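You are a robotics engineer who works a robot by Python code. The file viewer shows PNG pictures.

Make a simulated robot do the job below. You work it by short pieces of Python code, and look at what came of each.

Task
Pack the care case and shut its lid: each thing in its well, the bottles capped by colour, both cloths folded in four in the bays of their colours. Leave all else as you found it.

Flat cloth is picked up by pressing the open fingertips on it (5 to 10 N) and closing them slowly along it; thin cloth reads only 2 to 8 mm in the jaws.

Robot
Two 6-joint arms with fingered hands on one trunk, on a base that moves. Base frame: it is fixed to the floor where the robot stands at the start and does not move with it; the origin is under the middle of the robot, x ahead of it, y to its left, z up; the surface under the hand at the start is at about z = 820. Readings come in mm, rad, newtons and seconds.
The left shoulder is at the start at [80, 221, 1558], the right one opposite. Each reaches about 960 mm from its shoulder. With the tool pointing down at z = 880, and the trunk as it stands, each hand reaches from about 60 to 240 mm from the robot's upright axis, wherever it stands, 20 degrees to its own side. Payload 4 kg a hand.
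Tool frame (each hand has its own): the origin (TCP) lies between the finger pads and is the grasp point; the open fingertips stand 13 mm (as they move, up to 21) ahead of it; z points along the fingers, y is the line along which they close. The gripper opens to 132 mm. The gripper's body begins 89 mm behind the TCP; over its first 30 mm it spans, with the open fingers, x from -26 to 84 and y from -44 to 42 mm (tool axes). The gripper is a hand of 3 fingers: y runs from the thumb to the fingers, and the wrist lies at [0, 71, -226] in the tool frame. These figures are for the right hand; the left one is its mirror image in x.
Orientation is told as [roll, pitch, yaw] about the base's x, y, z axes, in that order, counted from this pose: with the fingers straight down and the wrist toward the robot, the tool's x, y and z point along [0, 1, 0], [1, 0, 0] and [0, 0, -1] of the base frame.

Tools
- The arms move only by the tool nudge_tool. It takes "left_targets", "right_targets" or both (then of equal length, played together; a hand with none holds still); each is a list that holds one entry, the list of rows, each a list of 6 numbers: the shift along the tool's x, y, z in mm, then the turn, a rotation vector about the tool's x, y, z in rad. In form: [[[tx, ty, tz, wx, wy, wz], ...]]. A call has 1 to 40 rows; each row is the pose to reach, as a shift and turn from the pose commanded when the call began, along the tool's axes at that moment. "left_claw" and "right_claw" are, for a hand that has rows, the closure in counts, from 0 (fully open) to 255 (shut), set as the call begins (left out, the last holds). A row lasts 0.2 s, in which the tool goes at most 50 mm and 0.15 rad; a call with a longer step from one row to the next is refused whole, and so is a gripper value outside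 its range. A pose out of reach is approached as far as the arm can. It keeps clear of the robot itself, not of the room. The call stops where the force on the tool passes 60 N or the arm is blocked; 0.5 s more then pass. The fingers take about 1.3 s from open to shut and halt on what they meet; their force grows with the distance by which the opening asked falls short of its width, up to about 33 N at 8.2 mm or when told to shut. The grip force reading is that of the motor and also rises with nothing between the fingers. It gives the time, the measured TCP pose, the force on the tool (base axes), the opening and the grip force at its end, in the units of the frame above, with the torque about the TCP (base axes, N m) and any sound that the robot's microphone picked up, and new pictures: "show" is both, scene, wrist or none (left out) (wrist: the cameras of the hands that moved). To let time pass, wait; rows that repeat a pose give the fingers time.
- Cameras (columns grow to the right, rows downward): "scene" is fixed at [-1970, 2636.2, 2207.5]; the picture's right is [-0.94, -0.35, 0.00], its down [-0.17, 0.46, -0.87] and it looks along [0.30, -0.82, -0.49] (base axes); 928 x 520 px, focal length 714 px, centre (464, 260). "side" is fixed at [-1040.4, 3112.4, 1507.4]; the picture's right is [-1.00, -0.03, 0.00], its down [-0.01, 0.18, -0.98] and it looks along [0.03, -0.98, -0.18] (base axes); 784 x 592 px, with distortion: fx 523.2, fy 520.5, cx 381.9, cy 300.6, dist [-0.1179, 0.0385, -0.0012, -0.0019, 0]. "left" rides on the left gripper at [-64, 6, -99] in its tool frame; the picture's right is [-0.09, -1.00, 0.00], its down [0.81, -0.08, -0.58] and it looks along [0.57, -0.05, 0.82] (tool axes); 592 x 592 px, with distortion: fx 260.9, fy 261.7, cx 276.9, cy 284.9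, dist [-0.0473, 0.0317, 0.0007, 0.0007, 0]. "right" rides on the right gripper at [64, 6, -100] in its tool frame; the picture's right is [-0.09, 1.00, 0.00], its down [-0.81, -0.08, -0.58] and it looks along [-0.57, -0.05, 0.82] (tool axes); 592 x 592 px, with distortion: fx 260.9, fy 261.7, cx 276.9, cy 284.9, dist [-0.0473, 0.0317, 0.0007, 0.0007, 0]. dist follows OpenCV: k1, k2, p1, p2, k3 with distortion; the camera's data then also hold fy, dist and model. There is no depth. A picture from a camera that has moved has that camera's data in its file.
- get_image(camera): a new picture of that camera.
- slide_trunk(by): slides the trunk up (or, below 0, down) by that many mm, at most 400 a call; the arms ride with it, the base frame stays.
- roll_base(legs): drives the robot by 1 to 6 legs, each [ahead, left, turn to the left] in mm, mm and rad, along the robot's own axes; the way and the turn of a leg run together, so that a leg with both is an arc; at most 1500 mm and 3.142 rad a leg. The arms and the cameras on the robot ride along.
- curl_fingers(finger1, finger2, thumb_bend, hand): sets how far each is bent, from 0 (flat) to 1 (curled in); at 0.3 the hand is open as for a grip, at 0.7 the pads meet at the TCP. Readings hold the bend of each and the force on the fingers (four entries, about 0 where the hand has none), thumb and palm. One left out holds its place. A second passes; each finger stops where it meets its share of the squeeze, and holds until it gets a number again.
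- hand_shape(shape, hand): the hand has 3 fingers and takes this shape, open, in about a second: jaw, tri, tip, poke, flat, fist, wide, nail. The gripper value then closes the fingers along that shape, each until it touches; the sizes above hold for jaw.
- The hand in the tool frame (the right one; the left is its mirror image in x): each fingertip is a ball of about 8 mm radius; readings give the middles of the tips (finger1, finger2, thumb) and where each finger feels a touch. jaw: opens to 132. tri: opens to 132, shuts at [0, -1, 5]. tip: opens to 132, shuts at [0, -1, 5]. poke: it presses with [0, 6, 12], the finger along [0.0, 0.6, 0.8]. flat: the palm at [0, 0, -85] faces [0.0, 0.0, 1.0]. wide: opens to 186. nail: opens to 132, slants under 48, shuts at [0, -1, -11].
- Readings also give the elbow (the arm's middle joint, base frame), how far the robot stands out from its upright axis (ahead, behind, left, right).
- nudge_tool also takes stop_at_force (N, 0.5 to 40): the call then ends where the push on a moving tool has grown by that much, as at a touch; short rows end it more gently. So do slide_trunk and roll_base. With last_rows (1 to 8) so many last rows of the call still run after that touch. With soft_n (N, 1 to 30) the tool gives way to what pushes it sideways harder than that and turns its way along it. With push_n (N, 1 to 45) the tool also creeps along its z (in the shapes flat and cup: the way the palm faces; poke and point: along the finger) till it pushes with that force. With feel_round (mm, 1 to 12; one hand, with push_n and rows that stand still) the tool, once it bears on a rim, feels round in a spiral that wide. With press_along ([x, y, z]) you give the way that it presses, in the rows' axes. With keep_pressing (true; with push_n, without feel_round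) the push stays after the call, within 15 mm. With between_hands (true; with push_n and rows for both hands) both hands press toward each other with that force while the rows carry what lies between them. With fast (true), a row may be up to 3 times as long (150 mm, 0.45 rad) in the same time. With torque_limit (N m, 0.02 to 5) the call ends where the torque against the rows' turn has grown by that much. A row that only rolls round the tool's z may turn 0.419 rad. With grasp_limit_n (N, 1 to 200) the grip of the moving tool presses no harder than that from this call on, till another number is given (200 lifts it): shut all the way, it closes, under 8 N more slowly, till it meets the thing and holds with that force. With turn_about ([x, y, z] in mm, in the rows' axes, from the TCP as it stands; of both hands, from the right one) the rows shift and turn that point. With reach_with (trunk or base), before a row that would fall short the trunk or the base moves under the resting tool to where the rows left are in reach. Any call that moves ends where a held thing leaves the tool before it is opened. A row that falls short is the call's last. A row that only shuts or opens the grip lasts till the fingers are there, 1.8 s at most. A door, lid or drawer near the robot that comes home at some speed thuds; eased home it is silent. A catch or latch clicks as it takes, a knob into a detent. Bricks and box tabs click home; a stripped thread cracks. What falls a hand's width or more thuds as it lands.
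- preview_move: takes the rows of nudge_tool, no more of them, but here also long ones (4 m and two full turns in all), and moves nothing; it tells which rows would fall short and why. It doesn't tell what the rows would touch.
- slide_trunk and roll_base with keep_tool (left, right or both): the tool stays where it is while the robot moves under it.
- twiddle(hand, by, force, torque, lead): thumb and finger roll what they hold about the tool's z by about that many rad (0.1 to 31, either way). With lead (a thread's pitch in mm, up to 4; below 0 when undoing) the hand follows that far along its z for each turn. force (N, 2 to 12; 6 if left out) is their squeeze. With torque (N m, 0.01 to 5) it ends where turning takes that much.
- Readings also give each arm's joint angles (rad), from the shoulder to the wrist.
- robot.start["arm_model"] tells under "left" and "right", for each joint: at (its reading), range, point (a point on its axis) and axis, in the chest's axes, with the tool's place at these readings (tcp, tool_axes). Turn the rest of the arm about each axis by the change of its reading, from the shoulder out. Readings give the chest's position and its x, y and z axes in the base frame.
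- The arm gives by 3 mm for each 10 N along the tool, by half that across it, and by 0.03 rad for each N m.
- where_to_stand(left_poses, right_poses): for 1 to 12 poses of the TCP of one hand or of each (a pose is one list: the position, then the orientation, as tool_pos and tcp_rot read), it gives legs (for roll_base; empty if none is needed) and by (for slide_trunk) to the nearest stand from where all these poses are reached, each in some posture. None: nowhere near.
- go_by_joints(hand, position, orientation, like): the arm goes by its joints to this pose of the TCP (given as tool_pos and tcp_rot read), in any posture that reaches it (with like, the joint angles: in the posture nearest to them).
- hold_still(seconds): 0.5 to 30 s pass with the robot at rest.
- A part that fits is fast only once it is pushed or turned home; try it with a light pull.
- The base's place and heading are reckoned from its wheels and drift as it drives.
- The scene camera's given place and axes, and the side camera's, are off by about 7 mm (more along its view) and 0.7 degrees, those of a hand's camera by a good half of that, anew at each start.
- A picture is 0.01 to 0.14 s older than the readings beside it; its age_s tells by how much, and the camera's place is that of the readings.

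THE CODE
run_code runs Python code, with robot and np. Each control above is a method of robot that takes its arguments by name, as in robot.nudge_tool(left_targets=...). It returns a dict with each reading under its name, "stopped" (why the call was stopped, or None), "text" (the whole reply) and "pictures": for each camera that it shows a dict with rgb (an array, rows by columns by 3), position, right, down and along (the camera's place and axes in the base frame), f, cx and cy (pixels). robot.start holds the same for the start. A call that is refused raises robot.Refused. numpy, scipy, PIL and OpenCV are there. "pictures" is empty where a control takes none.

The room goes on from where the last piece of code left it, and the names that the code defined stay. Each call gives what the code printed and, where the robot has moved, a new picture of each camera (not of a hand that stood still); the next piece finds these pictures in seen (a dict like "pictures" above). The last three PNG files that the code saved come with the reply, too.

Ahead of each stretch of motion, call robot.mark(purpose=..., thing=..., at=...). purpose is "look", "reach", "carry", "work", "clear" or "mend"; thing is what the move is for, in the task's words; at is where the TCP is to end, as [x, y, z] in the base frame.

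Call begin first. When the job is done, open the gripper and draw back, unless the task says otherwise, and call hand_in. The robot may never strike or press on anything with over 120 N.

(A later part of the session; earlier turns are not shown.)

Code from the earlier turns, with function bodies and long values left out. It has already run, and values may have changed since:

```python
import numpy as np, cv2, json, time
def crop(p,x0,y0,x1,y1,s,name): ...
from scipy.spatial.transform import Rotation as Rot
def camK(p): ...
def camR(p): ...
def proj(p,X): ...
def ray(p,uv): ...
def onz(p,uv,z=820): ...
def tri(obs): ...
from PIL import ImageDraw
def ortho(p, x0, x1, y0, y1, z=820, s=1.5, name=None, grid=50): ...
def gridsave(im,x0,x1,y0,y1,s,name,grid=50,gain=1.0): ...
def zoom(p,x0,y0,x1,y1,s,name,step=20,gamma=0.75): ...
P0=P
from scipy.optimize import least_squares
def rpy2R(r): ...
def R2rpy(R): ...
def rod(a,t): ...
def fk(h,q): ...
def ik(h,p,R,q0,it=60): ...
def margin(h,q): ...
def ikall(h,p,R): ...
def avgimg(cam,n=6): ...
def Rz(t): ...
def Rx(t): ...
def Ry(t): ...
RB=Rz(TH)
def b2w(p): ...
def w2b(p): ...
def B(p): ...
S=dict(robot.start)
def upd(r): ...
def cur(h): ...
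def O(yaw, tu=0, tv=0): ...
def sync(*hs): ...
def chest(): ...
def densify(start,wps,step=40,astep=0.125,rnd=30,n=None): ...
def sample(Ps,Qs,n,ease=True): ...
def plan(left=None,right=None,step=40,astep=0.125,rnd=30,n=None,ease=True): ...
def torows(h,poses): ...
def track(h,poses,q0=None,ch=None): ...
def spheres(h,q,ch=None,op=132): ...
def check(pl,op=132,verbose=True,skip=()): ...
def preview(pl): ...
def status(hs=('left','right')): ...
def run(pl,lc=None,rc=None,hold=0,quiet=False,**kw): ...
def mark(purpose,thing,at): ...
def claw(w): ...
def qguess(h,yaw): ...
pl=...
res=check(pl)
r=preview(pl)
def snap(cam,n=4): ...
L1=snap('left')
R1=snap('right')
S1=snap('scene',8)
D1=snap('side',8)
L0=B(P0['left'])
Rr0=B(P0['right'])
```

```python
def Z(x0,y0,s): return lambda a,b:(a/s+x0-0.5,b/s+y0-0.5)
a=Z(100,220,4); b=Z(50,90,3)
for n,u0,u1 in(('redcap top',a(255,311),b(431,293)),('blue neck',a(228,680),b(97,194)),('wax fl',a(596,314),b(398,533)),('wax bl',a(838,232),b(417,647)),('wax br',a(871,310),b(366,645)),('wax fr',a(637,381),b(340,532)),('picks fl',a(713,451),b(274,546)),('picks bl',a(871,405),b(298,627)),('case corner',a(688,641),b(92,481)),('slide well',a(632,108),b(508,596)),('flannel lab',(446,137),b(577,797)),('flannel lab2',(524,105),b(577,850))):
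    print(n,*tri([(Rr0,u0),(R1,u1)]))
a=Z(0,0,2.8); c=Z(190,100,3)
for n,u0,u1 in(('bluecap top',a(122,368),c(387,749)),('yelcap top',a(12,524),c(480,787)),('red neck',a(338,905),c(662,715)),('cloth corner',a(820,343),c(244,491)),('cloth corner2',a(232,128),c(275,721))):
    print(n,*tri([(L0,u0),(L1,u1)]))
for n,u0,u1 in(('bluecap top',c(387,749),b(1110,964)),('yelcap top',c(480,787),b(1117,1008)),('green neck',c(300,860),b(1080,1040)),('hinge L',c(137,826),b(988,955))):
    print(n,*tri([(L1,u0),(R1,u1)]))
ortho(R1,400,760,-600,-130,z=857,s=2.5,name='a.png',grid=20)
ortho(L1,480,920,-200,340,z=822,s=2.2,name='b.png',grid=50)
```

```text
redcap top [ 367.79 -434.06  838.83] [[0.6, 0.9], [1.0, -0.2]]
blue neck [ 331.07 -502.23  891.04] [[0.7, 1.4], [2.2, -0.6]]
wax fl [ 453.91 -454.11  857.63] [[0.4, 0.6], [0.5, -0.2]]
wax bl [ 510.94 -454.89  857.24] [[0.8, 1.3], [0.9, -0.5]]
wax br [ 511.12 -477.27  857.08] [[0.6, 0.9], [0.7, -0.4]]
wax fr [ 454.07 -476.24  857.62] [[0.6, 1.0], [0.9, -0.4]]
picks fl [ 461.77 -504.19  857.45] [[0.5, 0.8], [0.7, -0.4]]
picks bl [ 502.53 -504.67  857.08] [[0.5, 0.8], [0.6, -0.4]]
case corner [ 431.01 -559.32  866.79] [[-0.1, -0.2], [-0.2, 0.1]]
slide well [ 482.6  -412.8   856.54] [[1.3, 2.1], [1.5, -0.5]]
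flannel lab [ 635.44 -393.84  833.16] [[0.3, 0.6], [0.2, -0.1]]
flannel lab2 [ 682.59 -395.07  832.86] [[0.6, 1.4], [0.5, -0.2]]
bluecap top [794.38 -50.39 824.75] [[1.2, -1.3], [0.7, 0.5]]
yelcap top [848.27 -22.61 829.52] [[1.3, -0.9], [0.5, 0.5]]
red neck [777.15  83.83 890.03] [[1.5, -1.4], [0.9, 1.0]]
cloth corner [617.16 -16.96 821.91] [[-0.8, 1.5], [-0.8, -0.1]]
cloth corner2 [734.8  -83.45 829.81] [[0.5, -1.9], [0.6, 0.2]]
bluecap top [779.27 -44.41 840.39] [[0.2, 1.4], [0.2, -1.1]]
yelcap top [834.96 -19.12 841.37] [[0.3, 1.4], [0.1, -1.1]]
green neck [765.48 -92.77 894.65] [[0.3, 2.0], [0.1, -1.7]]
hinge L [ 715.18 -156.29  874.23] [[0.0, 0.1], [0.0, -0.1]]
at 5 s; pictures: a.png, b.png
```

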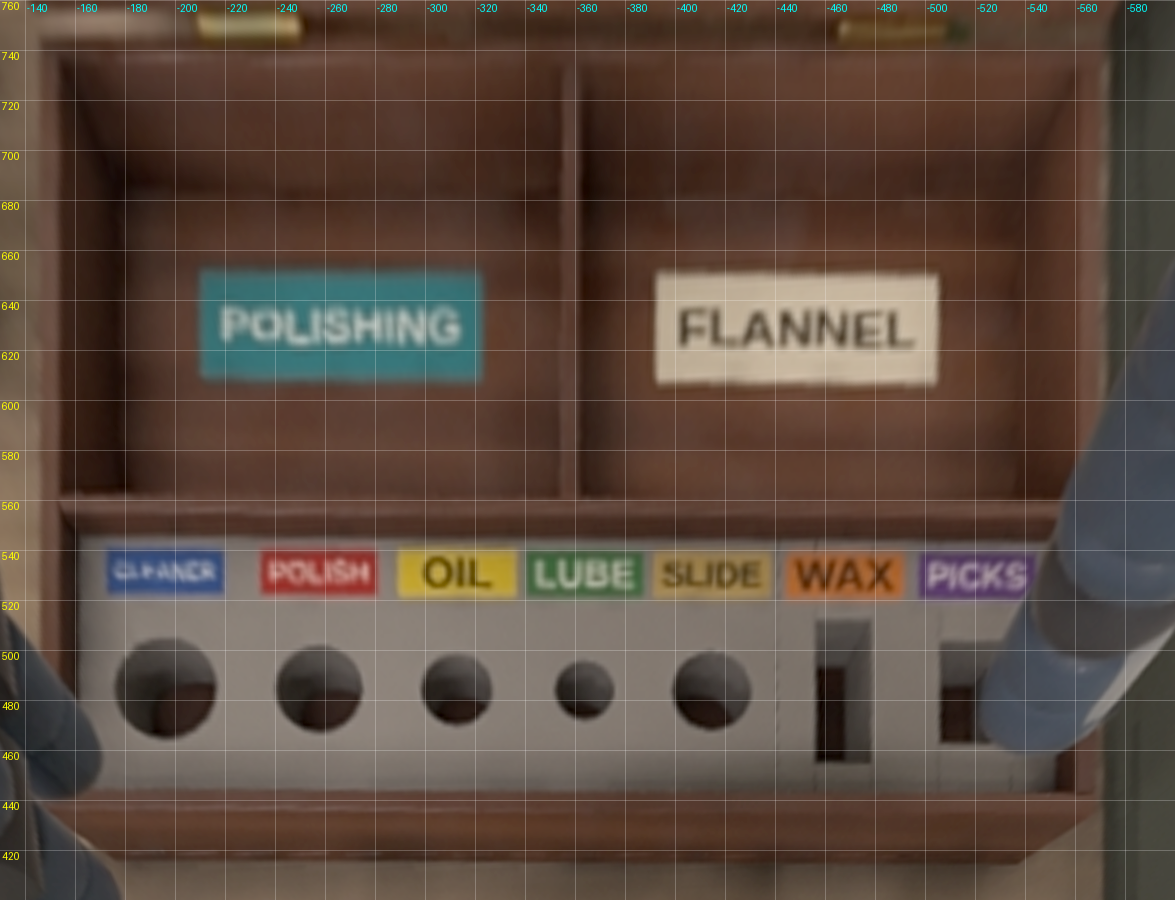

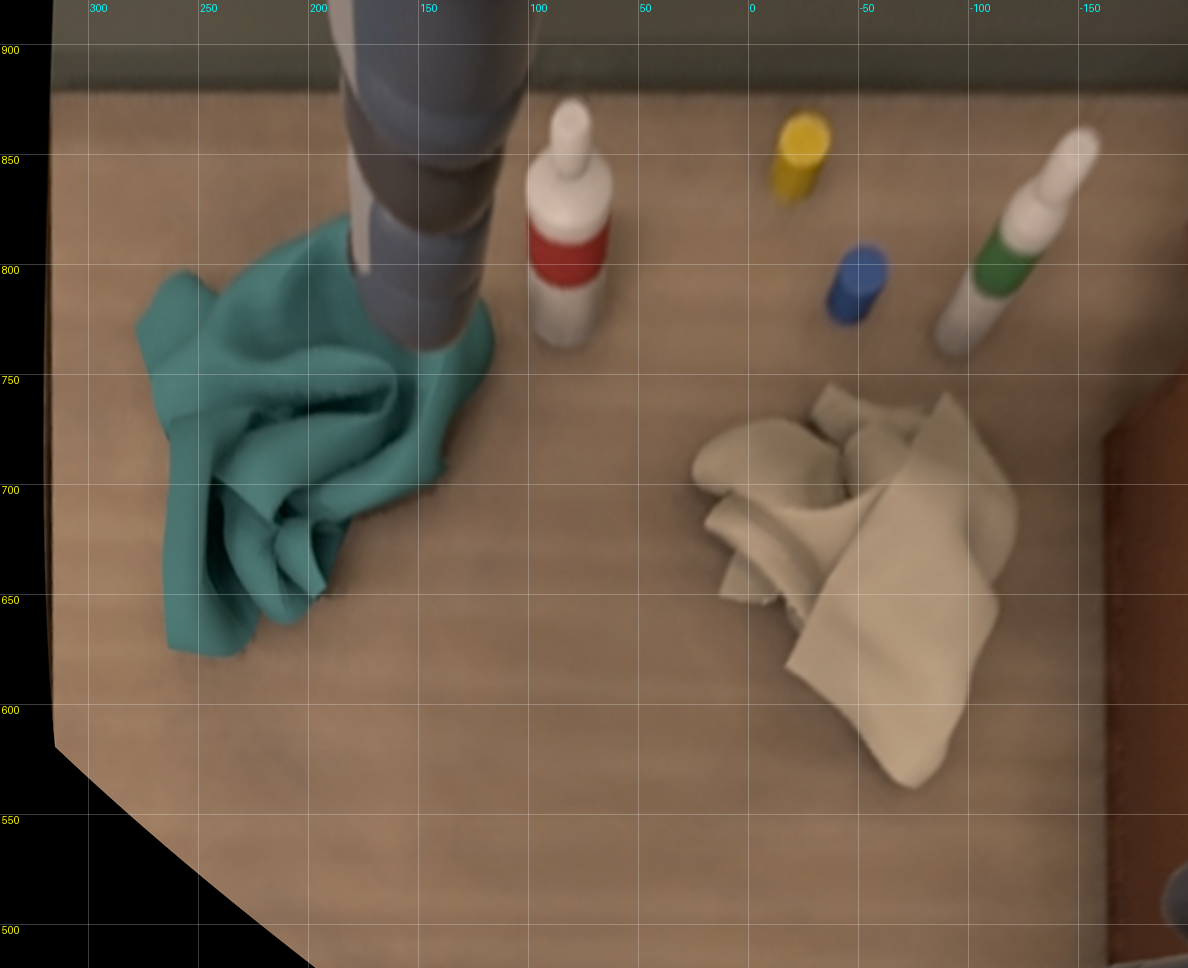

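```python
def line_fit(obs,axis):
    # line parallel to given axis; returns the two other coords
    k=[i for i in range(3) if i!=axis]; A=[];bb=[]
    for p,uv in obs:
        v=ray(p,uv)[0][k]; n=np.array([-v[1],v[0]]); n/=np.linalg.norm(n); A.append(n); bb.append(n@p['position'][k])
    x=np.linalg.lstsq(np.array(A),np.array(bb),rcond=None)[0]; return x,(np.array(A)@x-bb).round(1)
a=Z(0,0,2.8); c=Z(190,100,3); b=Z(50,90,3); d=Z(75,245,11)
print('back wall paint line',line_fit([(L0,a(283,1082)),(L0,a(385,1176)),(L1,c(213,984)),(L1,c(1140,620)),(R1,b(1070,1075))],1))
print('bench back edge',line_fit([(L0,a(312,968)),(L0,a(465,1143)),(L1,c(213,926)),(L1,c(1140,540)),(R1,b(1070,1018))],1))
e=Z(100,220,4)
print('right wall paint',line_fit([(Rr0,e(440,800)),(Rr0,e(1200,640)),(R1,(30,262)),(R1,(0,197))],0))
# side camera orientation fix from known points
def fixrot(p,pairs):
    def f(x):
        q=dict(p);Rr=Rot.from_rotvec(x).as_matrix()
        for k in('right','down','along'): q[k]=Rr@p[k]
        return q
    s=least_squares(lambda x:np.r_[np.concatenate([proj(f(x),X)[0]-uv for X,uv in pairs]),x*20],np.zeros(3)); print(s.fun.round(1)); return f(s.x)
D1c=fixrot(D1,[([431,-157,820],d(925,735)),([431,-559,868],d(990,550)),([765,-93,894],d(272,668)),([777,84,890],d(177,735)),([835,-19,830],d(115,815)),([228,-603,820],(194,298.5))])
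for n,uv in(('wax bottom',d(228,757)),('purple bottom',d(262,650))): print(n,onz(D1c,uv,820))
def onv(p,uv,v):
    r=ray(p,uv)[0]; return p['position']+r*(v-p['position'][1])/r[1]
print('lid top back',onv(D1c,d(170,203),-157),'lid top front',onv(D1c,d(232,200),-157),'far top front',onv(D1c,d(415,124),-559),'hinge far',onv(D1c,d(520,560),-559))
for v in(-250,-350,-450,-550): print('purple',onv(D1c,d(262,632),v))
zoom(S1,95,75,175,185,9,'a.png',step=10); zoom(L1,100,340,300,592,4,'b.png')
```

```text
back wall paint line (array([860.82, 875.94]), array([-3.4, -1.7,  1.4,  4.5, -0.9]))
bench back edge (array([857.85, 839.33]), array([-1.7,  0.3,  1.1,  0.9, -0.6]))
right wall paint (array([-624.14,  859.  ]), array([-1.9,  1.5,  3.5, -3.2]))
[-0.5  0.7  0.9 -0.6 -0.4 -0.1 -1.3  0.4 -0.4 -0.   1.9 -0.4  0.2 -0.  -0. ]
wax bottom [ 822.46 -216.43  820.  ]
purple bottom [ 883.93 -561.39  820.  ]
lid top back [ 808.42 -157.   1147.43] lid top front [ 775.63 -157.   1147.9 ] far top front [ 762.91 -559.   1149.51] hinge far [ 723.49 -559.    870.71]
purple [ 805.27 -250.    886.32]
purple [ 830.18 -350.    868.73]
purple [ 855.08 -450.    851.14]
purple [ 879.99 -550.    833.55]
at 5 s; pictures: a.png, b.png
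```

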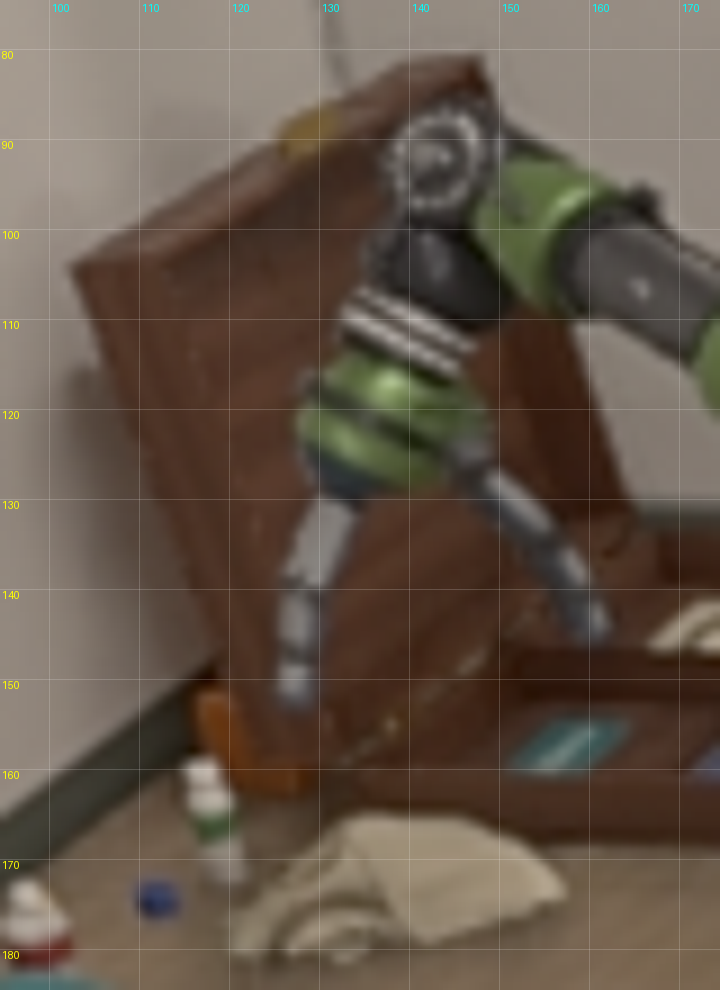

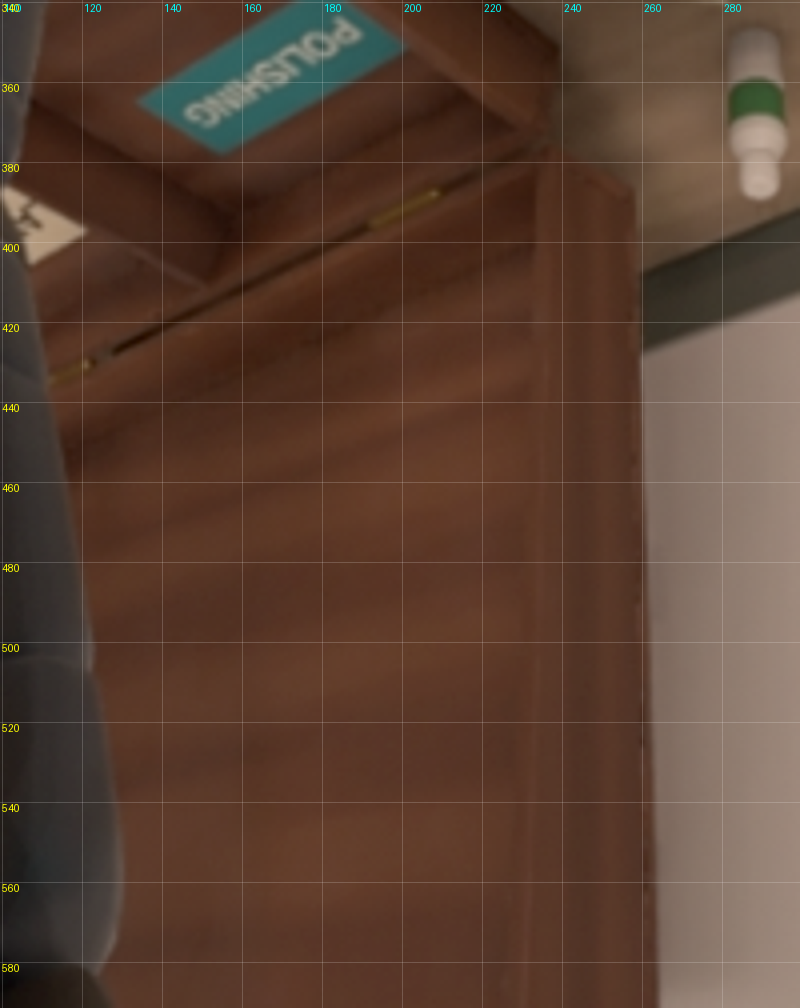

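```python
def basepose():
    x,y,t=S['robot x, y, heading']; return w2b([x,y,0])[:2], t+np.arctan2(RB.T[1,0],RB.T[0,0])
def leg_to(u,v,hd=0.0):
    p,t=basepose(); dt=hd-t; d=Rz(-(t+dt/2))[:2,:2]@(np.array([u,v])-p)/np.sinc(dt/2/np.pi); return [float(d[0]),float(d[1]),float(dt)]
lg=leg_to(110,-170); print(lg)
mark('reach','the bottles and the slide by the care case',[550,-398,1016])
r=upd(robot.roll_base(legs=[lg])); print(r['stopped'],basepose(),S['stands out']); sync(); status()
```

```text
[133.92941058627292, -151.35134726115146, 0.302]
None (array([ 113.18, -166.06]), np.float64(0.009000000000000008)) [544.0, 290.0, 299.0, 312.0]
left pos [ 608.    47.4 1016. ] rpy [  -0.4    0.1 -114.2] F [ 0.6  0.7 -1.2] M [ 0.02  0.04 -0.02] w 131.9 gf 0.0 dcmd [0. 0. 0.]
right pos [ 559.3 -393.  1014.8] rpy [ -0.1  -0.3 115.7] F [0.2 1.1 0.1] M [-0.03  0.08 -0.02] w 131.6 gf 0.1 dcmd [0. 0. 0.]
at 6 s; pictures: scene, right, left, side
```

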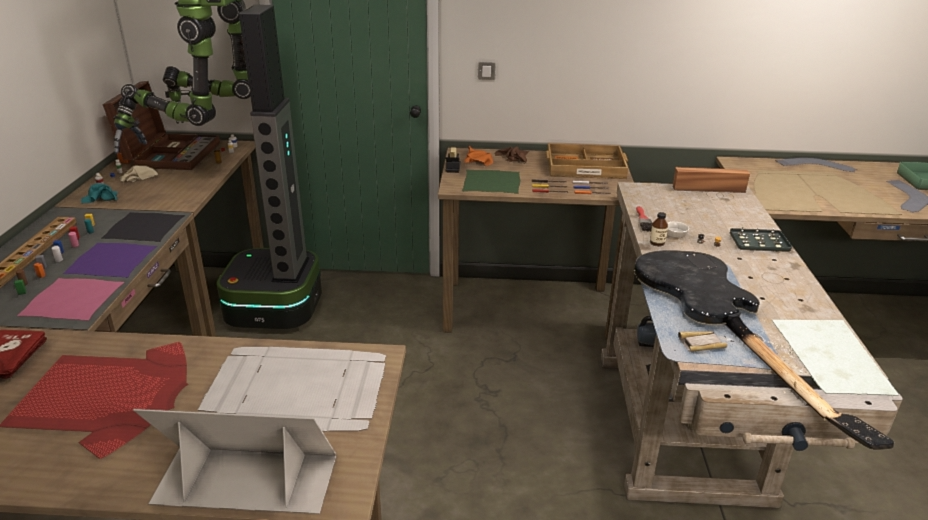

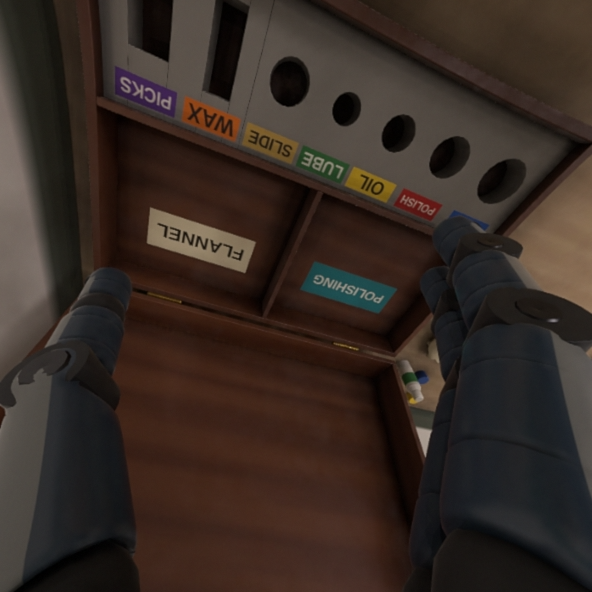

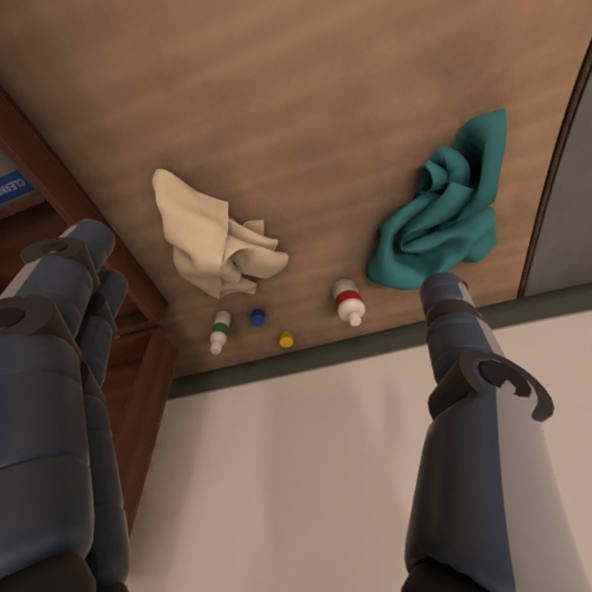

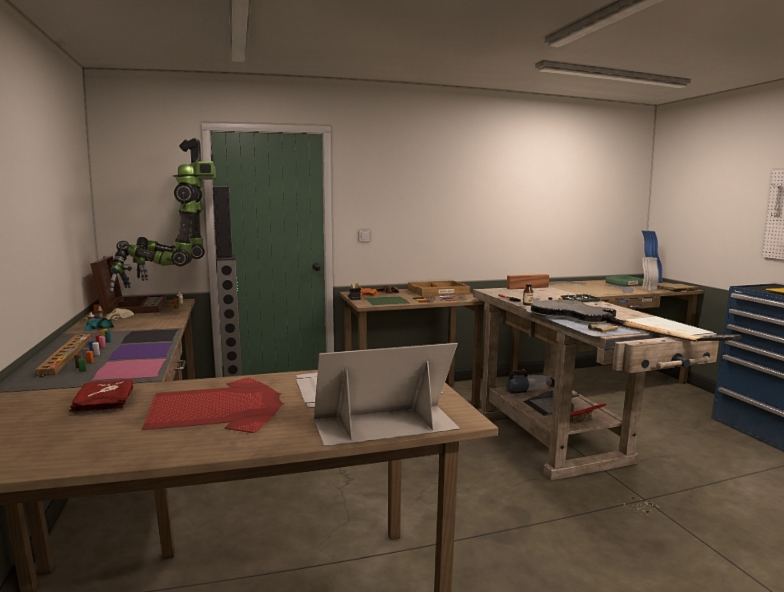

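```python
VIEWS={}
def snap(cam,n=4,key=None):
    p=B(avgimg(cam,n))
    if cam in('left','right'):
        p['hand']=cam; p['tips']=np.array(S[cam+'_fingertips']); p['tcp']=cur(cam); p['epoch']=EPOCH
    if key: VIEWS[key]=p
    return p
EPOCH=1
L2=snap('left',6,'L2'); R2=snap('right',6,'R2')
MOUNT={'right':(np.array([64,6,-100.]),None),'left':(np.array([-64,6,-99.]),None)}
for p in(L2,R2):
    t,R=p['tcp']; print(R.T@(p['position']-t)); print((camR(p)@R).round(4)); print(p['tips'])
for h,p in(('left',P0['left']),('right',P0['right'])):
    t=np.array(robot.start[h+'_tool_pos']);R=rpy2R(robot.start[h+'_tcp_rot']); print(R.T@(p['position']-t)); print((camR(p)@R).round(4))
def ballsil(p,c,r,n=60):
    d=c-p['position']; L=np.linalg.norm(d); d/=L; e1=np.cross(d,[0.3,0.2,1]); e1/=np.linalg.norm(e1); e2=np.cross(d,e1)
    t=np.linspace(0,2*np.pi,n); cc=c-d*r*r/L; rr=r*np.sqrt(1-r*r/L/L)
    return proj(p,cc+rr*(np.outer(np.cos(t),e1)+np.outer(np.sin(t),e2)))
def overlay(p,curves,x0,y0,x1,y1,s,name,step=0,gamma=0.7):
    I=zoom(p,x0,y0,x1,y1,s,name,step,gamma); D=ImageDraw.Draw(I)
    cols=[(255,0,0),(0,255,0),(0,255,255),(255,255,0),(255,0,255)]
    for k,c in enumerate(curves):
        pts=[((u-x0+0.5)*s,(v-y0+0.5)*s) for u,v in c]
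        if len(pts)==1: D.ellipse([pts[0][0]-3,pts[0][1]-3,pts[0][0]+3,pts[0][1]+3],outline=cols[k%5])
        else: D.line(pts,fill=cols[k%5],width=1)
    I.save(name); return I
for p,nm in((L2,'a.png'),(R2,'b.png')):
    t,R=p['tcp']; overlay(p,[ballsil(p,t+R@x,8) for x in p['tips']],40,190,520,350,2.6,nm)
```

```text
[-63.8    6.1  -98.16]
[[-0.09 -1.    0.  ]
 [ 0.81 -0.08 -0.58]
 [ 0.57 -0.05  0.82]]
[[-12.6  74.1   5.6]
 [ 12.1  73.8   4.9]
 [  0.4 -74.7   3.8]]
[  64.88    5.89 -100.6 ]
[[-0.09  1.   -0.  ]
 [-0.82 -0.08 -0.57]
 [-0.57 -0.05  0.82]]
[[ 11.9  74.5   5.5]
 [-11.1  73.7   4.7]
 [ -0.3 -73.7   3.8]]
[ -65.61    5.84 -101.03]
[[-0.09 -1.   -0.  ]
 [ 0.81 -0.07 -0.58]
 [ 0.57 -0.05  0.82]]
[ 62.     4.9  -99.07]
[[-0.09  1.   -0.  ]
 [-0.82 -0.08 -0.57]
 [-0.57 -0.05  0.82]]
at 6 s; pictures: a.png, b.png
```

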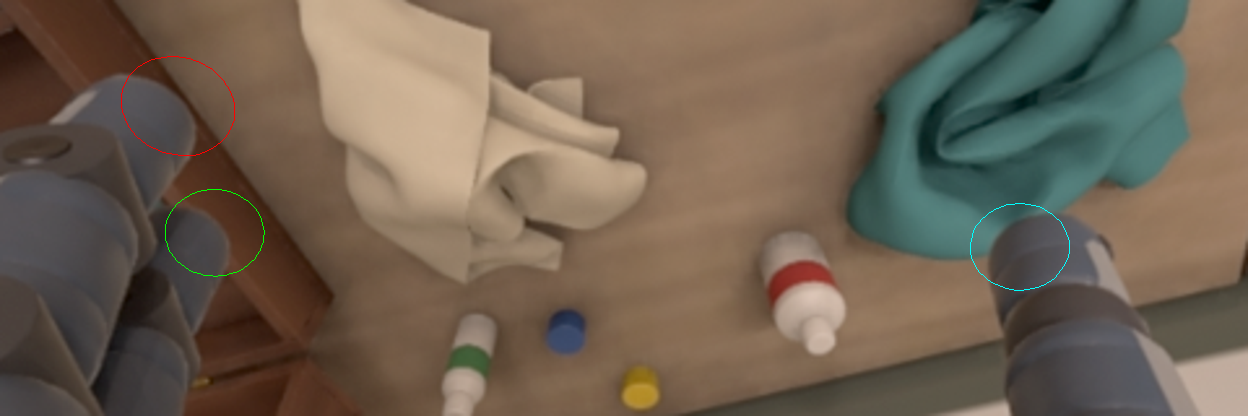

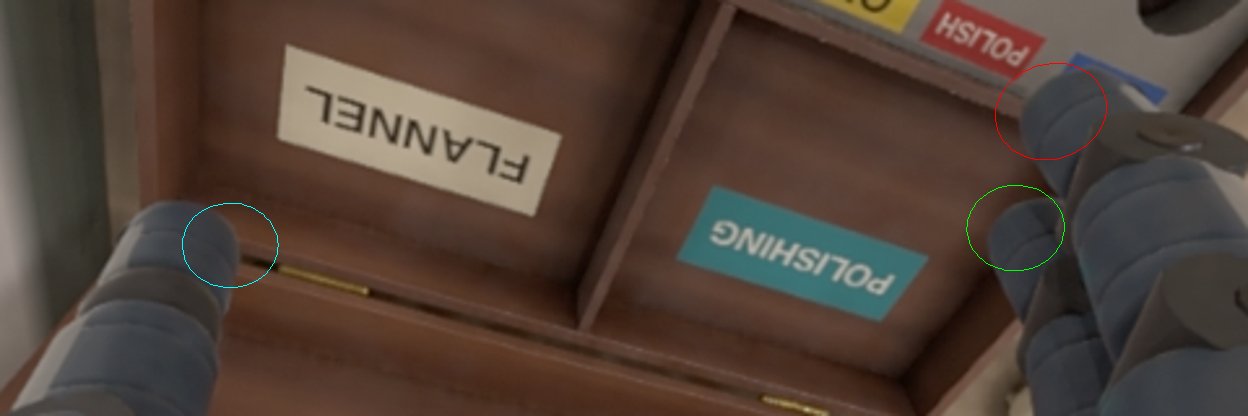

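```python
def settcp(p,h,tp,R,ep):
    p['hand']=h; p['tcp']=(tp,R); p['epoch']=ep
for h,p,k in(('left',L0,'L0'),('right',Rr0,'R0')):
    settcp(p,h,w2b(robot.start[h+'_tool_pos']),RB.T@rpy2R(robot.start[h+'_tcp_rot']),0); VIEWS[k]=p
settcp(L1,'left',np.array([537.4,54.4,1016.1]),rpy2R(np.radians([-0.3,0,-131.8])),0); VIEWS['L1']=L1
settcp(R1,'right',np.array([355.8,-348.9,1016.2]),rpy2R(np.radians([-0.2,-0.2,97.9])),0); VIEWS['R1']=R1
# nominal mounts
NOM={}
for h in('left','right'):
    vs=[p for p in VIEWS.values() if p['hand']==h]
    Rm=Rot.from_matrix([ (camR(p)@p['tcp'][1]).T for p in vs]).mean().as_matrix()
    NOM[h]=(np.array([64,6,-100.]) if h=='right' else np.array([-64,6,-99.]),Rm); print(h,Rm.T.round(4).tolist())
def tcp_avg(p):
    t,R=p['tcp']; m,Rm=NOM[p['hand']]; R2_=camR(p).T@Rm.T
    Ra=Rot.from_matrix([R,R2_]).mean().as_matrix(); return (t+p['position']-Ra@m)/2,Ra
CAL={'left':np.zeros(6),'right':np.zeros(6)}; ODO={0:np.zeros(3),1:np.zeros(3)}
def fix(p,cal=None,odo=None,dv=None):
    t,R=tcp_avg(p) if 'ta' not in p else p['ta']; p['ta']=(t,R)
    m,Rm=NOM[p['hand']]; cal=CAL[p['hand']] if cal is None else cal
    if odo is None: odo=ODO.get(p['epoch'],np.zeros(3))
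    if dv is not None: t=t+dv[:3]; R=Rot.from_rotvec(dv[3:]).as_matrix()@R
    c0=np.array([500,-200,0.]); Ro=Rz(odo[2]); t=Ro@(t-c0)+c0+np.r_[odo[:2],0]; R=Ro@R
    Rc=R@Rot.from_rotvec(cal[3:]).as_matrix()@Rm
    q=dict(p); q['position']=t+R@(m+cal[:3]); q['right'],q['down'],q['along']=Rc.T; q['tcpc']=(t,R); return q
def patch(p,X,hu,hv,s=3): return ortho(p,X[0]-hu,X[0]+hu,X[1]-hv,X[1]+hv,z=X[2],s=s)
def match(pa,pb,X,hu,hv,search=10,s=3):
    A=patch(pa,X,hu,hv,s).astype(np.float32); Bm=patch(pb,X,hu+search,hv+search,s).astype(np.float32)
    A=cv2.GaussianBlur(A,(0,0),1.5);Bm=cv2.GaussianBlur(Bm,(0,0),1.5)
    M=cv2.matchTemplate(Bm,A,cv2.TM_CCOEFF_NORMED); i,j=np.unravel_index(M.argmax(),M.shape)
    if i in(0,M.shape[0]-1) or j in(0,M.shape[1]-1): return None,0
    di=0.5*(M[i-1,j]-M[i+1,j])/(M[i-1,j]-2*M[i,j]+M[i+1,j]); dj=0.5*(M[i,j-1]-M[i,j+1])/(M[i,j-1]-2*M[i,j]+M[i,j+1])
    Xb=np.array(X,float)+[search-(i+di)/s,search-(j+dj)/s,0]
    return proj(pb,Xb)[0],M[i,j]
FEAT={'cleaner':([531,-196,857],12,25),'polish':([531,-257,857],12,25),'oil':([530,-313,857],12,25),'lube':([530,-364,857],12,25),'slide':([530,-414,857],12,25),'wax':([530,-467,857],12,25),'picks':([529,-519,857],12,25),
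 'flanL':([660,-405,833],30,22),'flanR':([660,-505,833],30,22),'polL':([660,-205,833],30,22),'polR':([660,-305,833],30,22)}
OBSV={}
def addfeat(ref,keys,names=None,thr=0.8):
    for n,(X,hu,hv) in FEAT.items():
        if names and n not in names: continue
        pa=fix(VIEWS[ref]); OBSV.setdefault(n,{})[ref]=proj(pa,X)[0]
        for k in keys:
            uv,sc=match(pa,fix(VIEWS[k]),X,hu,hv)
            if sc>thr: OBSV[n][k]=uv
            if uv is not None: print(n,k,round(float(sc),2),(onz(fix(VIEWS[k]),uv,X[2])-X)[:2],end=' | ')
        print()
addfeat('R1',['R0','R2','L1','L2'])
```

```text
left [[-0.0927, -0.9957, 0.0001], [0.8138, -0.0758, -0.5761], [0.5736, -0.0533, 0.8174]]
right [[-0.0932, 0.9956, 0.0002], [-0.8149, -0.0762, -0.5745], [-0.572, -0.0537, 0.8185]]
cleaner L2 0.38 [-6.07  7.76] | 
polish R0 0.06 [ 4.07 -1.98] | polish R2 0.92 [-3.52  4.48] | polish L2 0.0 [ 3.5  -8.83] | 
oil R0 0.86 [-1.5   3.38] | oil R2 0.94 [-3.    4.27] | 
lube R0 0.91 [-1.04  3.48] | lube R2 0.93 [-2.34  4.14] | 
slide R0 0.88 [-0.9   3.12] | slide R2 0.89 [-1.98  4.02] | 
wax R0 0.92 [-0.75  2.51] | wax R2 0.91 [-1.61  3.92] | wax L1 0.13 [-7.91  7.68] | 
picks R0 0.91 [-0.52  1.62] | picks R2 0.88 [-1.2   3.82] | picks L1 0.2 [4.98 3.59] | 
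flanL R0 0.97 [-0.37  3.08] | flanL R2 0.98 [-2.19  4.54] | 
flanR R2 0.97 [-1.43  4.7 ] | 
polL R2 0.98 [-3.47  5.08] | polL L1 0.97 [-6.77 -3.83] | 
polR R2 0.97 [-2.83  4.81] | polR L1 0.98 [-5.74 -2.22] |
at 6 s; pictures: none, as the robot has not moved
```

```python
OBS={'bench':([230,-605,700],[880,2000,820]),'backwall':([885,-2000,0],[2000,2000,3000]),'rightwall':([-2000,-2000,0],[2000,-612,3000]),
     'case':([430,-560,820],[720,-156,872]),'lid1':([715,-560,860],[785,-156,1000]),'lid2':([738,-560,1000],[812,-156,1155])}
b=Z(50,90,3)
R1f=fix(R1)
print('slide top',onz(R1f,b(980,232),875),'slide base',onz(R1f,b(925,195),820),'yellow neck',onz(R1f,b(410,137),891),onz(R1f,b(462,120),820))
for nm,pt in(('slide',[352,-280]),('yellow',[318,-432]),('blue',[329,-503]),('redcap',[366,-434])):
  for yaw in(90,115):
    pl=plan(right=[([pt[0],pt[1],960],O(yaw)),([pt[0],pt[1],850],O(yaw))])
    print(nm,yaw); check(pl,op=60); r=robot.preview_move(right_targets=[torows('right',pl['right'])]); print('   ',r['text'].split('\n')[0][:300])
```

```text
slide top [ 333.33 -263.62  875.  ] slide base [ 332.02 -265.56  820.  ] yellow neck [ 314.64 -419.48  891.  ] [ 316.34 -422.88  820.  ]
slide 90
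right 11 rows; ikerr 0.140 margin 0.00 dq 0.18 qend [-0.84 -0.33  1.67 -0.46 -1.87 -0.74] {'bench': (16, 'fing', 10), 'rightwall': (77, 'upper', 7), 'case': (56, 'fing', 10)}
 arm-arm (121, 'fore', 'wrist', 6)
    right hand would fall short: row 6, 7, 8 (row 6: joint 5 at its end (1 is at the shoulder); short by 19.0 mm and 0.035 rad; another posture of the arm reaches the last pose; with reach_with the robot looks for a place from which the rows are in reach)
slide 115
right 11 rows; ikerr 0.000 margin 0.11 dq 0.14 qend [-0.93 -0.39  1.71 -0.61 -1.68 -1.03] {'bench': (16, 'fing', 10), 'rightwall': (53, 'upper', 7), 'case': (51, 'fing', 10)}
 arm-arm (130, 'fore', 'wrist', 6)
    every row is in reach
yellow 90
right 12 rows; ikerr 0.000 margin 0.33 dq 0.11 qend [-0.21 -0.61  1.83 -0.69 -1.44 -1.18] {'bench': (16, 'fing', 11)}
 arm-arm (207, 'wrist', 'wrist', 0)
    every row is in reach
yellow 115
right 12 rows; ikerr 0.000 margin 0.34 dq 0.12 qend [-0.22 -0.68  1.86 -0.77 -1.14 -1.46] {'bench': (16, 'fing', 11)}
 arm-arm (208, 'wrist', 'wrist', 0)
    every row is in reach
blue 90
right 12 rows; ikerr 0.000 margin 0.38 dq 0.12 qend [ 0.32 -0.57  1.82 -0.75 -1.12 -1.59] {'bench': (16, 'fing', 11), 'rightwall': (57, 'fing', 11), 'case': (79, 'fing', 11)}
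 arm-arm (212, 'wrist', 'wrist', 0)
    right hand would fall short: row 8, 9, 10, 11, 12 (row 8: the arm would meet the robot's body; short by 8.0 mm and 0.017 rad; no clear posture reaches the last pose from here; it does with the base -71.0 mm ahead and 71.0 to the left; it does with the tool turned by [-0.244, -0.07, 0.0] rad about th
blue 115
right 12 rows; ikerr 0.000 margin 0.35 dq 0.14 qend [ 0.45 -0.63  1.84 -0.65 -0.74 -2.07] {'bench': (16, 'fing', 11), 'rightwall': (60, 'fing', 8), 'case': (74, 'fing', 11)}
 arm-arm (213, 'wrist', 'wrist', 0)
    right hand would fall short: row 7, 8, 9, 10, 11, 12 (row 7: the arm would meet the robot's body; short by 6.0 mm and 0.0 rad; no clear posture reaches the last pose from here; it does with the base 100.0 mm ahead and 0.0 to the left; it does with the tool turned by [-0.192, -0.175, 0.0] rad about t
redcap 90
right 10 rows; ikerr 0.000 margin 0.33 dq 0.12 qend [-0.14 -0.49  1.78 -0.7  -1.45 -1.27] {'bench': (16, 'fing', 9), 'case': (42, 'fing', 9)}
 arm-arm (208, 'wrist', 'wrist', 0)
    every row is in reach
redcap 115
right 10 rows; ikerr 0.000 margin 0.39 dq 0.12 qend [-0.13 -0.57  1.82 -0.75 -1.13 -1.58] {'bench': (16, 'fing', 9), 'case': (37, 'fing', 9)}
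 arm-arm (209, 'wrist', 'wrist', 0)
    every row is in reach
at 6 s; pictures: scene, side
```

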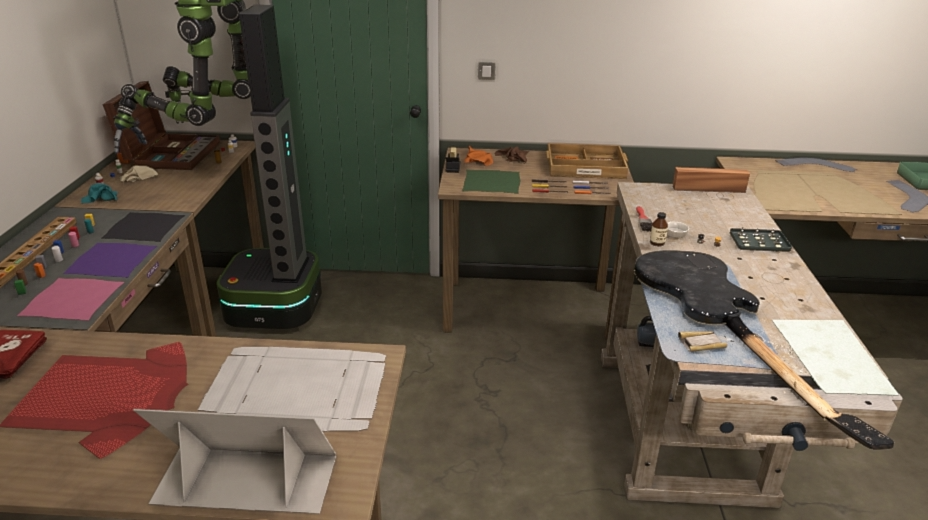

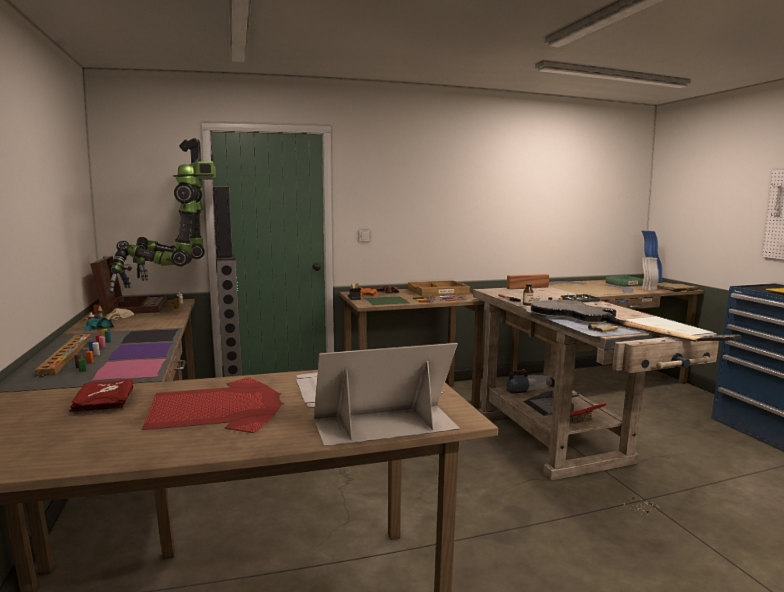

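```python
def go(left=None,right=None,lc=None,rc=None,op=70,hold=0,dry=False,step=40,astep=0.125,rnd=30,n=None,ease=True,chk=True,skip=(),**kw):
    pl=plan(left=left,right=right,step=step,astep=astep,rnd=rnd,n=n,ease=ease)
    if chk:
        res=check(pl,op=op,skip=skip)
        if max(e for tr in res.values() for q,e in tr)>0.01: print('NOT RUN: ik'); return None
        if len(next(iter(pl.values())))<=40:
            r=robot.preview_move(**{h+'_targets':[torows(h,p)] for h,p in pl.items()})
            if 'short' in r['text']: print('NOT RUN:',r['text']); return None
    if dry: return pl
    return run(pl,lc=lc,rc=rc,hold=hold,**kw)
mark('reach','the slide',[332,-262,925])
go(right=[([400,-300,975],O(118)),([332,-262,925],O(120))],rc=claw(62))
R3=snap('right',4,'R3')
```

```text
right 10 rows; ikerr 0.000 margin 0.12 dq 0.13 qend [-1.07 -0.44  1.97 -0.62 -1.88 -1.11] {'rightwall': (43, 'upper', 9), 'case': (75, 'fing', 7)}
 arm-arm (120, 'fore', 'wrist', 9)
  > right joints allow a turn about the tool's z of: [0.175, -1.745]
right pos [ 330.8 -261.   927.6] rpy [ -0.2   0.1 119.7] F [ 0.7 -0.9  0.4] M [ 0.01 -0.01  0.02] w 61.3 gf 0.2 dcmd [-1.2  1.   2.6]
at 9 s; pictures: scene, right, left, side
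```

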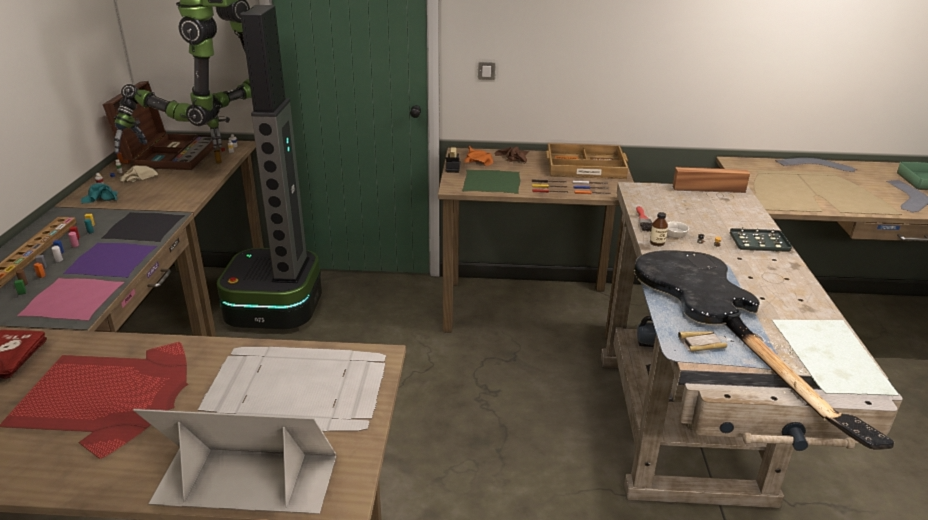

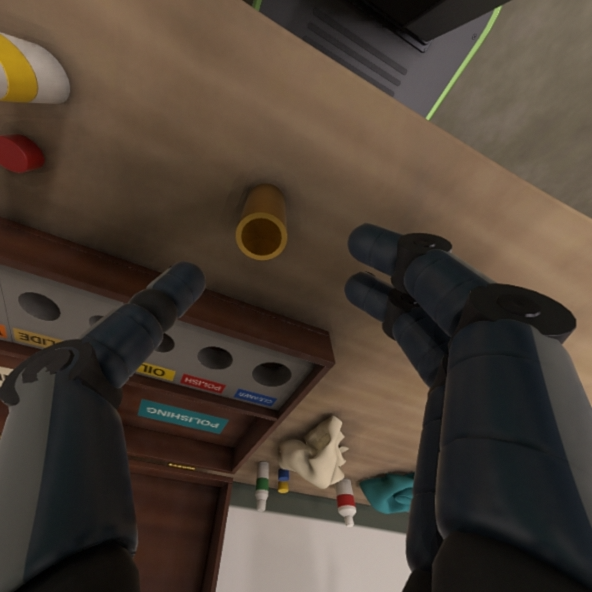

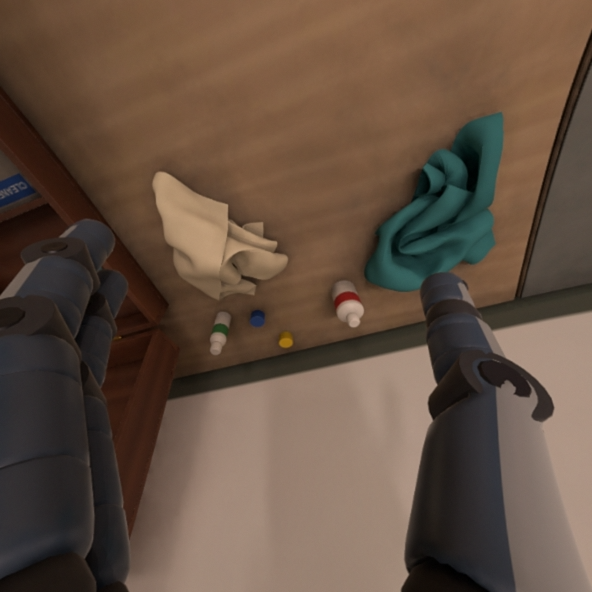

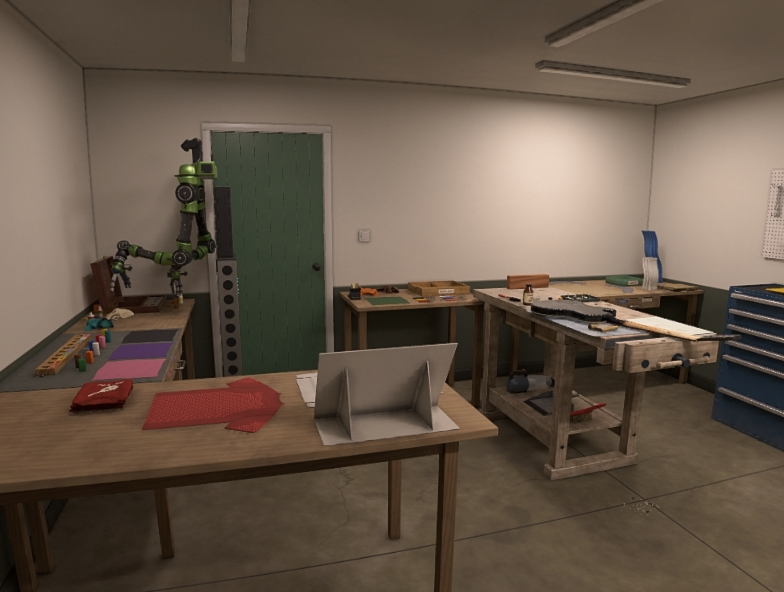

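```python
from scipy.ndimage import map_coordinates, gaussian_filter1d
def circ(c,r,n=60,a0=0,a1=360):
    t=np.radians(np.linspace(a0,a1,n)); return np.array(c,float)+np.c_[r*np.cos(t),r*np.sin(t),0*t]
def samp(p,X):
    uv=proj(p,X.reshape(-1,3)); im=p['rgb'].astype(float)
    return np.stack([map_coordinates(im[...,k],[uv[:,1],uv[:,0]],order=1,mode='nearest') for k in range(3)],-1).reshape(X.shape[:-1]+(3,))
def fitcirc(p,c,r,srch=(4,2,1.2),a0=0,a1=360,fixr=False,sign=0):
    c=np.array(c,float)
    for w in srch:
        t=np.radians(np.linspace(a0,a1,72,endpoint=False)); rr=r+np.arange(-w-1,w+1.01,0.1)
        X=c+np.stack([np.outer(np.cos(t),rr),np.outer(np.sin(t),rr),np.zeros((len(t),len(rr)))],-1)
        G=gaussian_filter1d(samp(p,X),3,axis=1,order=1)
        g=(np.linalg.norm(G,axis=2) if sign==0 else np.maximum(sign*G.sum(2),0))[:,10:-10]; k=g.argmax(1); re=rr[10:-10][k]; wt=g.max(1); wt=np.sqrt(np.minimum(wt/np.median(wt+1e-9),1.0))
        E=c[:2]+np.c_[re*np.cos(t),re*np.sin(t)]
        s=least_squares(lambda x:wt*(np.linalg.norm(E-x[:2],axis=1)-(r if fixr else x[2])),[*c[:2],r],loss='cauchy',f_scale=0.3)
        c[:2]=s.x[:2]; r=r if fixr else s.x[2]
    return c,r,float(np.median(np.abs(s.fun)))
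WELL={'w_blue':([484.5,-196,857],20.3),'w_red':([484.5,-257.5,857],17.3),'w_yel':([484,-312.5,857],14.2),'w_green':([484,-364,857],11.8),'w_slide':([483.5,-414.5,857],15.6)}
RAD={}
def addcirc(n,k,c,r,**kw):
    p=fix(VIEWS[k]); c,r,e=fitcirc(p,c,r,**kw); print(n,k,c.round(2),round(r,2),round(e,2))
    if e<0.35: OBSV.setdefault(n,{})[k]=proj(p,c)[0]
    return c,r
for n,(c,r) in WELL.items():
    addcirc(n,'R1',c,r,sign=1); addcirc(n,'R2',np.array(c)+[-2.5,4,0],r,sign=1)
for n in('w_yel','w_green','w_slide'): addcirc(n,'R0',np.array(WELL[n][0])+[-1,3,0],WELL[n][1],sign=1)
for n in('w_blue','w_red','w_slide'): addcirc(n,'R3',np.array(WELL[n][0])+[-2,3,0],WELL[n][1],sign=1)
addfeat('R1',['R3'],['cleaner','polish','polL'])
b=Z(50,90,3)
print(tri([(fix(R1),b(980,232)),(fix(R3),(262,236))]))
ortho(fix(R3),300,370,-300,-230,z=875,s=10,name='a.png',grid=10)
```

```text
w_blue R1 [ 484.4  -195.74  857.  ] 20.28 0.17
w_blue R2 [ 481.04 -191.39  857.  ] 20.5 0.1
w_red R1 [ 484.14 -257.14  857.  ] 17.37 0.13
w_red R2 [ 481.2  -252.92  857.  ] 17.47 0.1
w_yel R1 [ 483.73 -312.18  857.  ] 14.18 0.16
w_yel R2 [ 481.35 -308.28  857.  ] 14.33 0.09
w_green R1 [ 483.42 -363.38  857.  ] 11.69 0.1
w_green R2 [ 481.47 -359.38  857.  ] 11.8 0.1
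w_slide R1 [ 483.16 -414.17  857.  ] 15.68 0.11
w_slide R2 [ 481.48 -410.42  857.  ] 15.79 0.09
w_yel R0 [ 482.98 -308.76  857.  ] 14.39 0.09
w_green R0 [ 482.76 -359.71  857.  ] 11.85 0.09
w_slide R0 [ 482.58 -410.93  857.  ] 15.91 0.09
w_blue R3 [ 488.67 -195.59  857.  ] 20.71 0.16
w_red R3 [ 488.07 -257.7   857.  ] 17.48 0.14
w_slide R3 [ 486.69 -415.63  857.  ] 15.9 0.14
cleaner R3 0.95 [5.01 0.11] | 
polish R3 0.97 [ 4.69 -0.57] | 
polL R3 0.99 [5.29 0.3 ] | 
(array([ 330.36, -270.12,  893.49]), [[0.3, 0.3], [-0.3, -0.6]])
at 9 s; pictures: a.png
```

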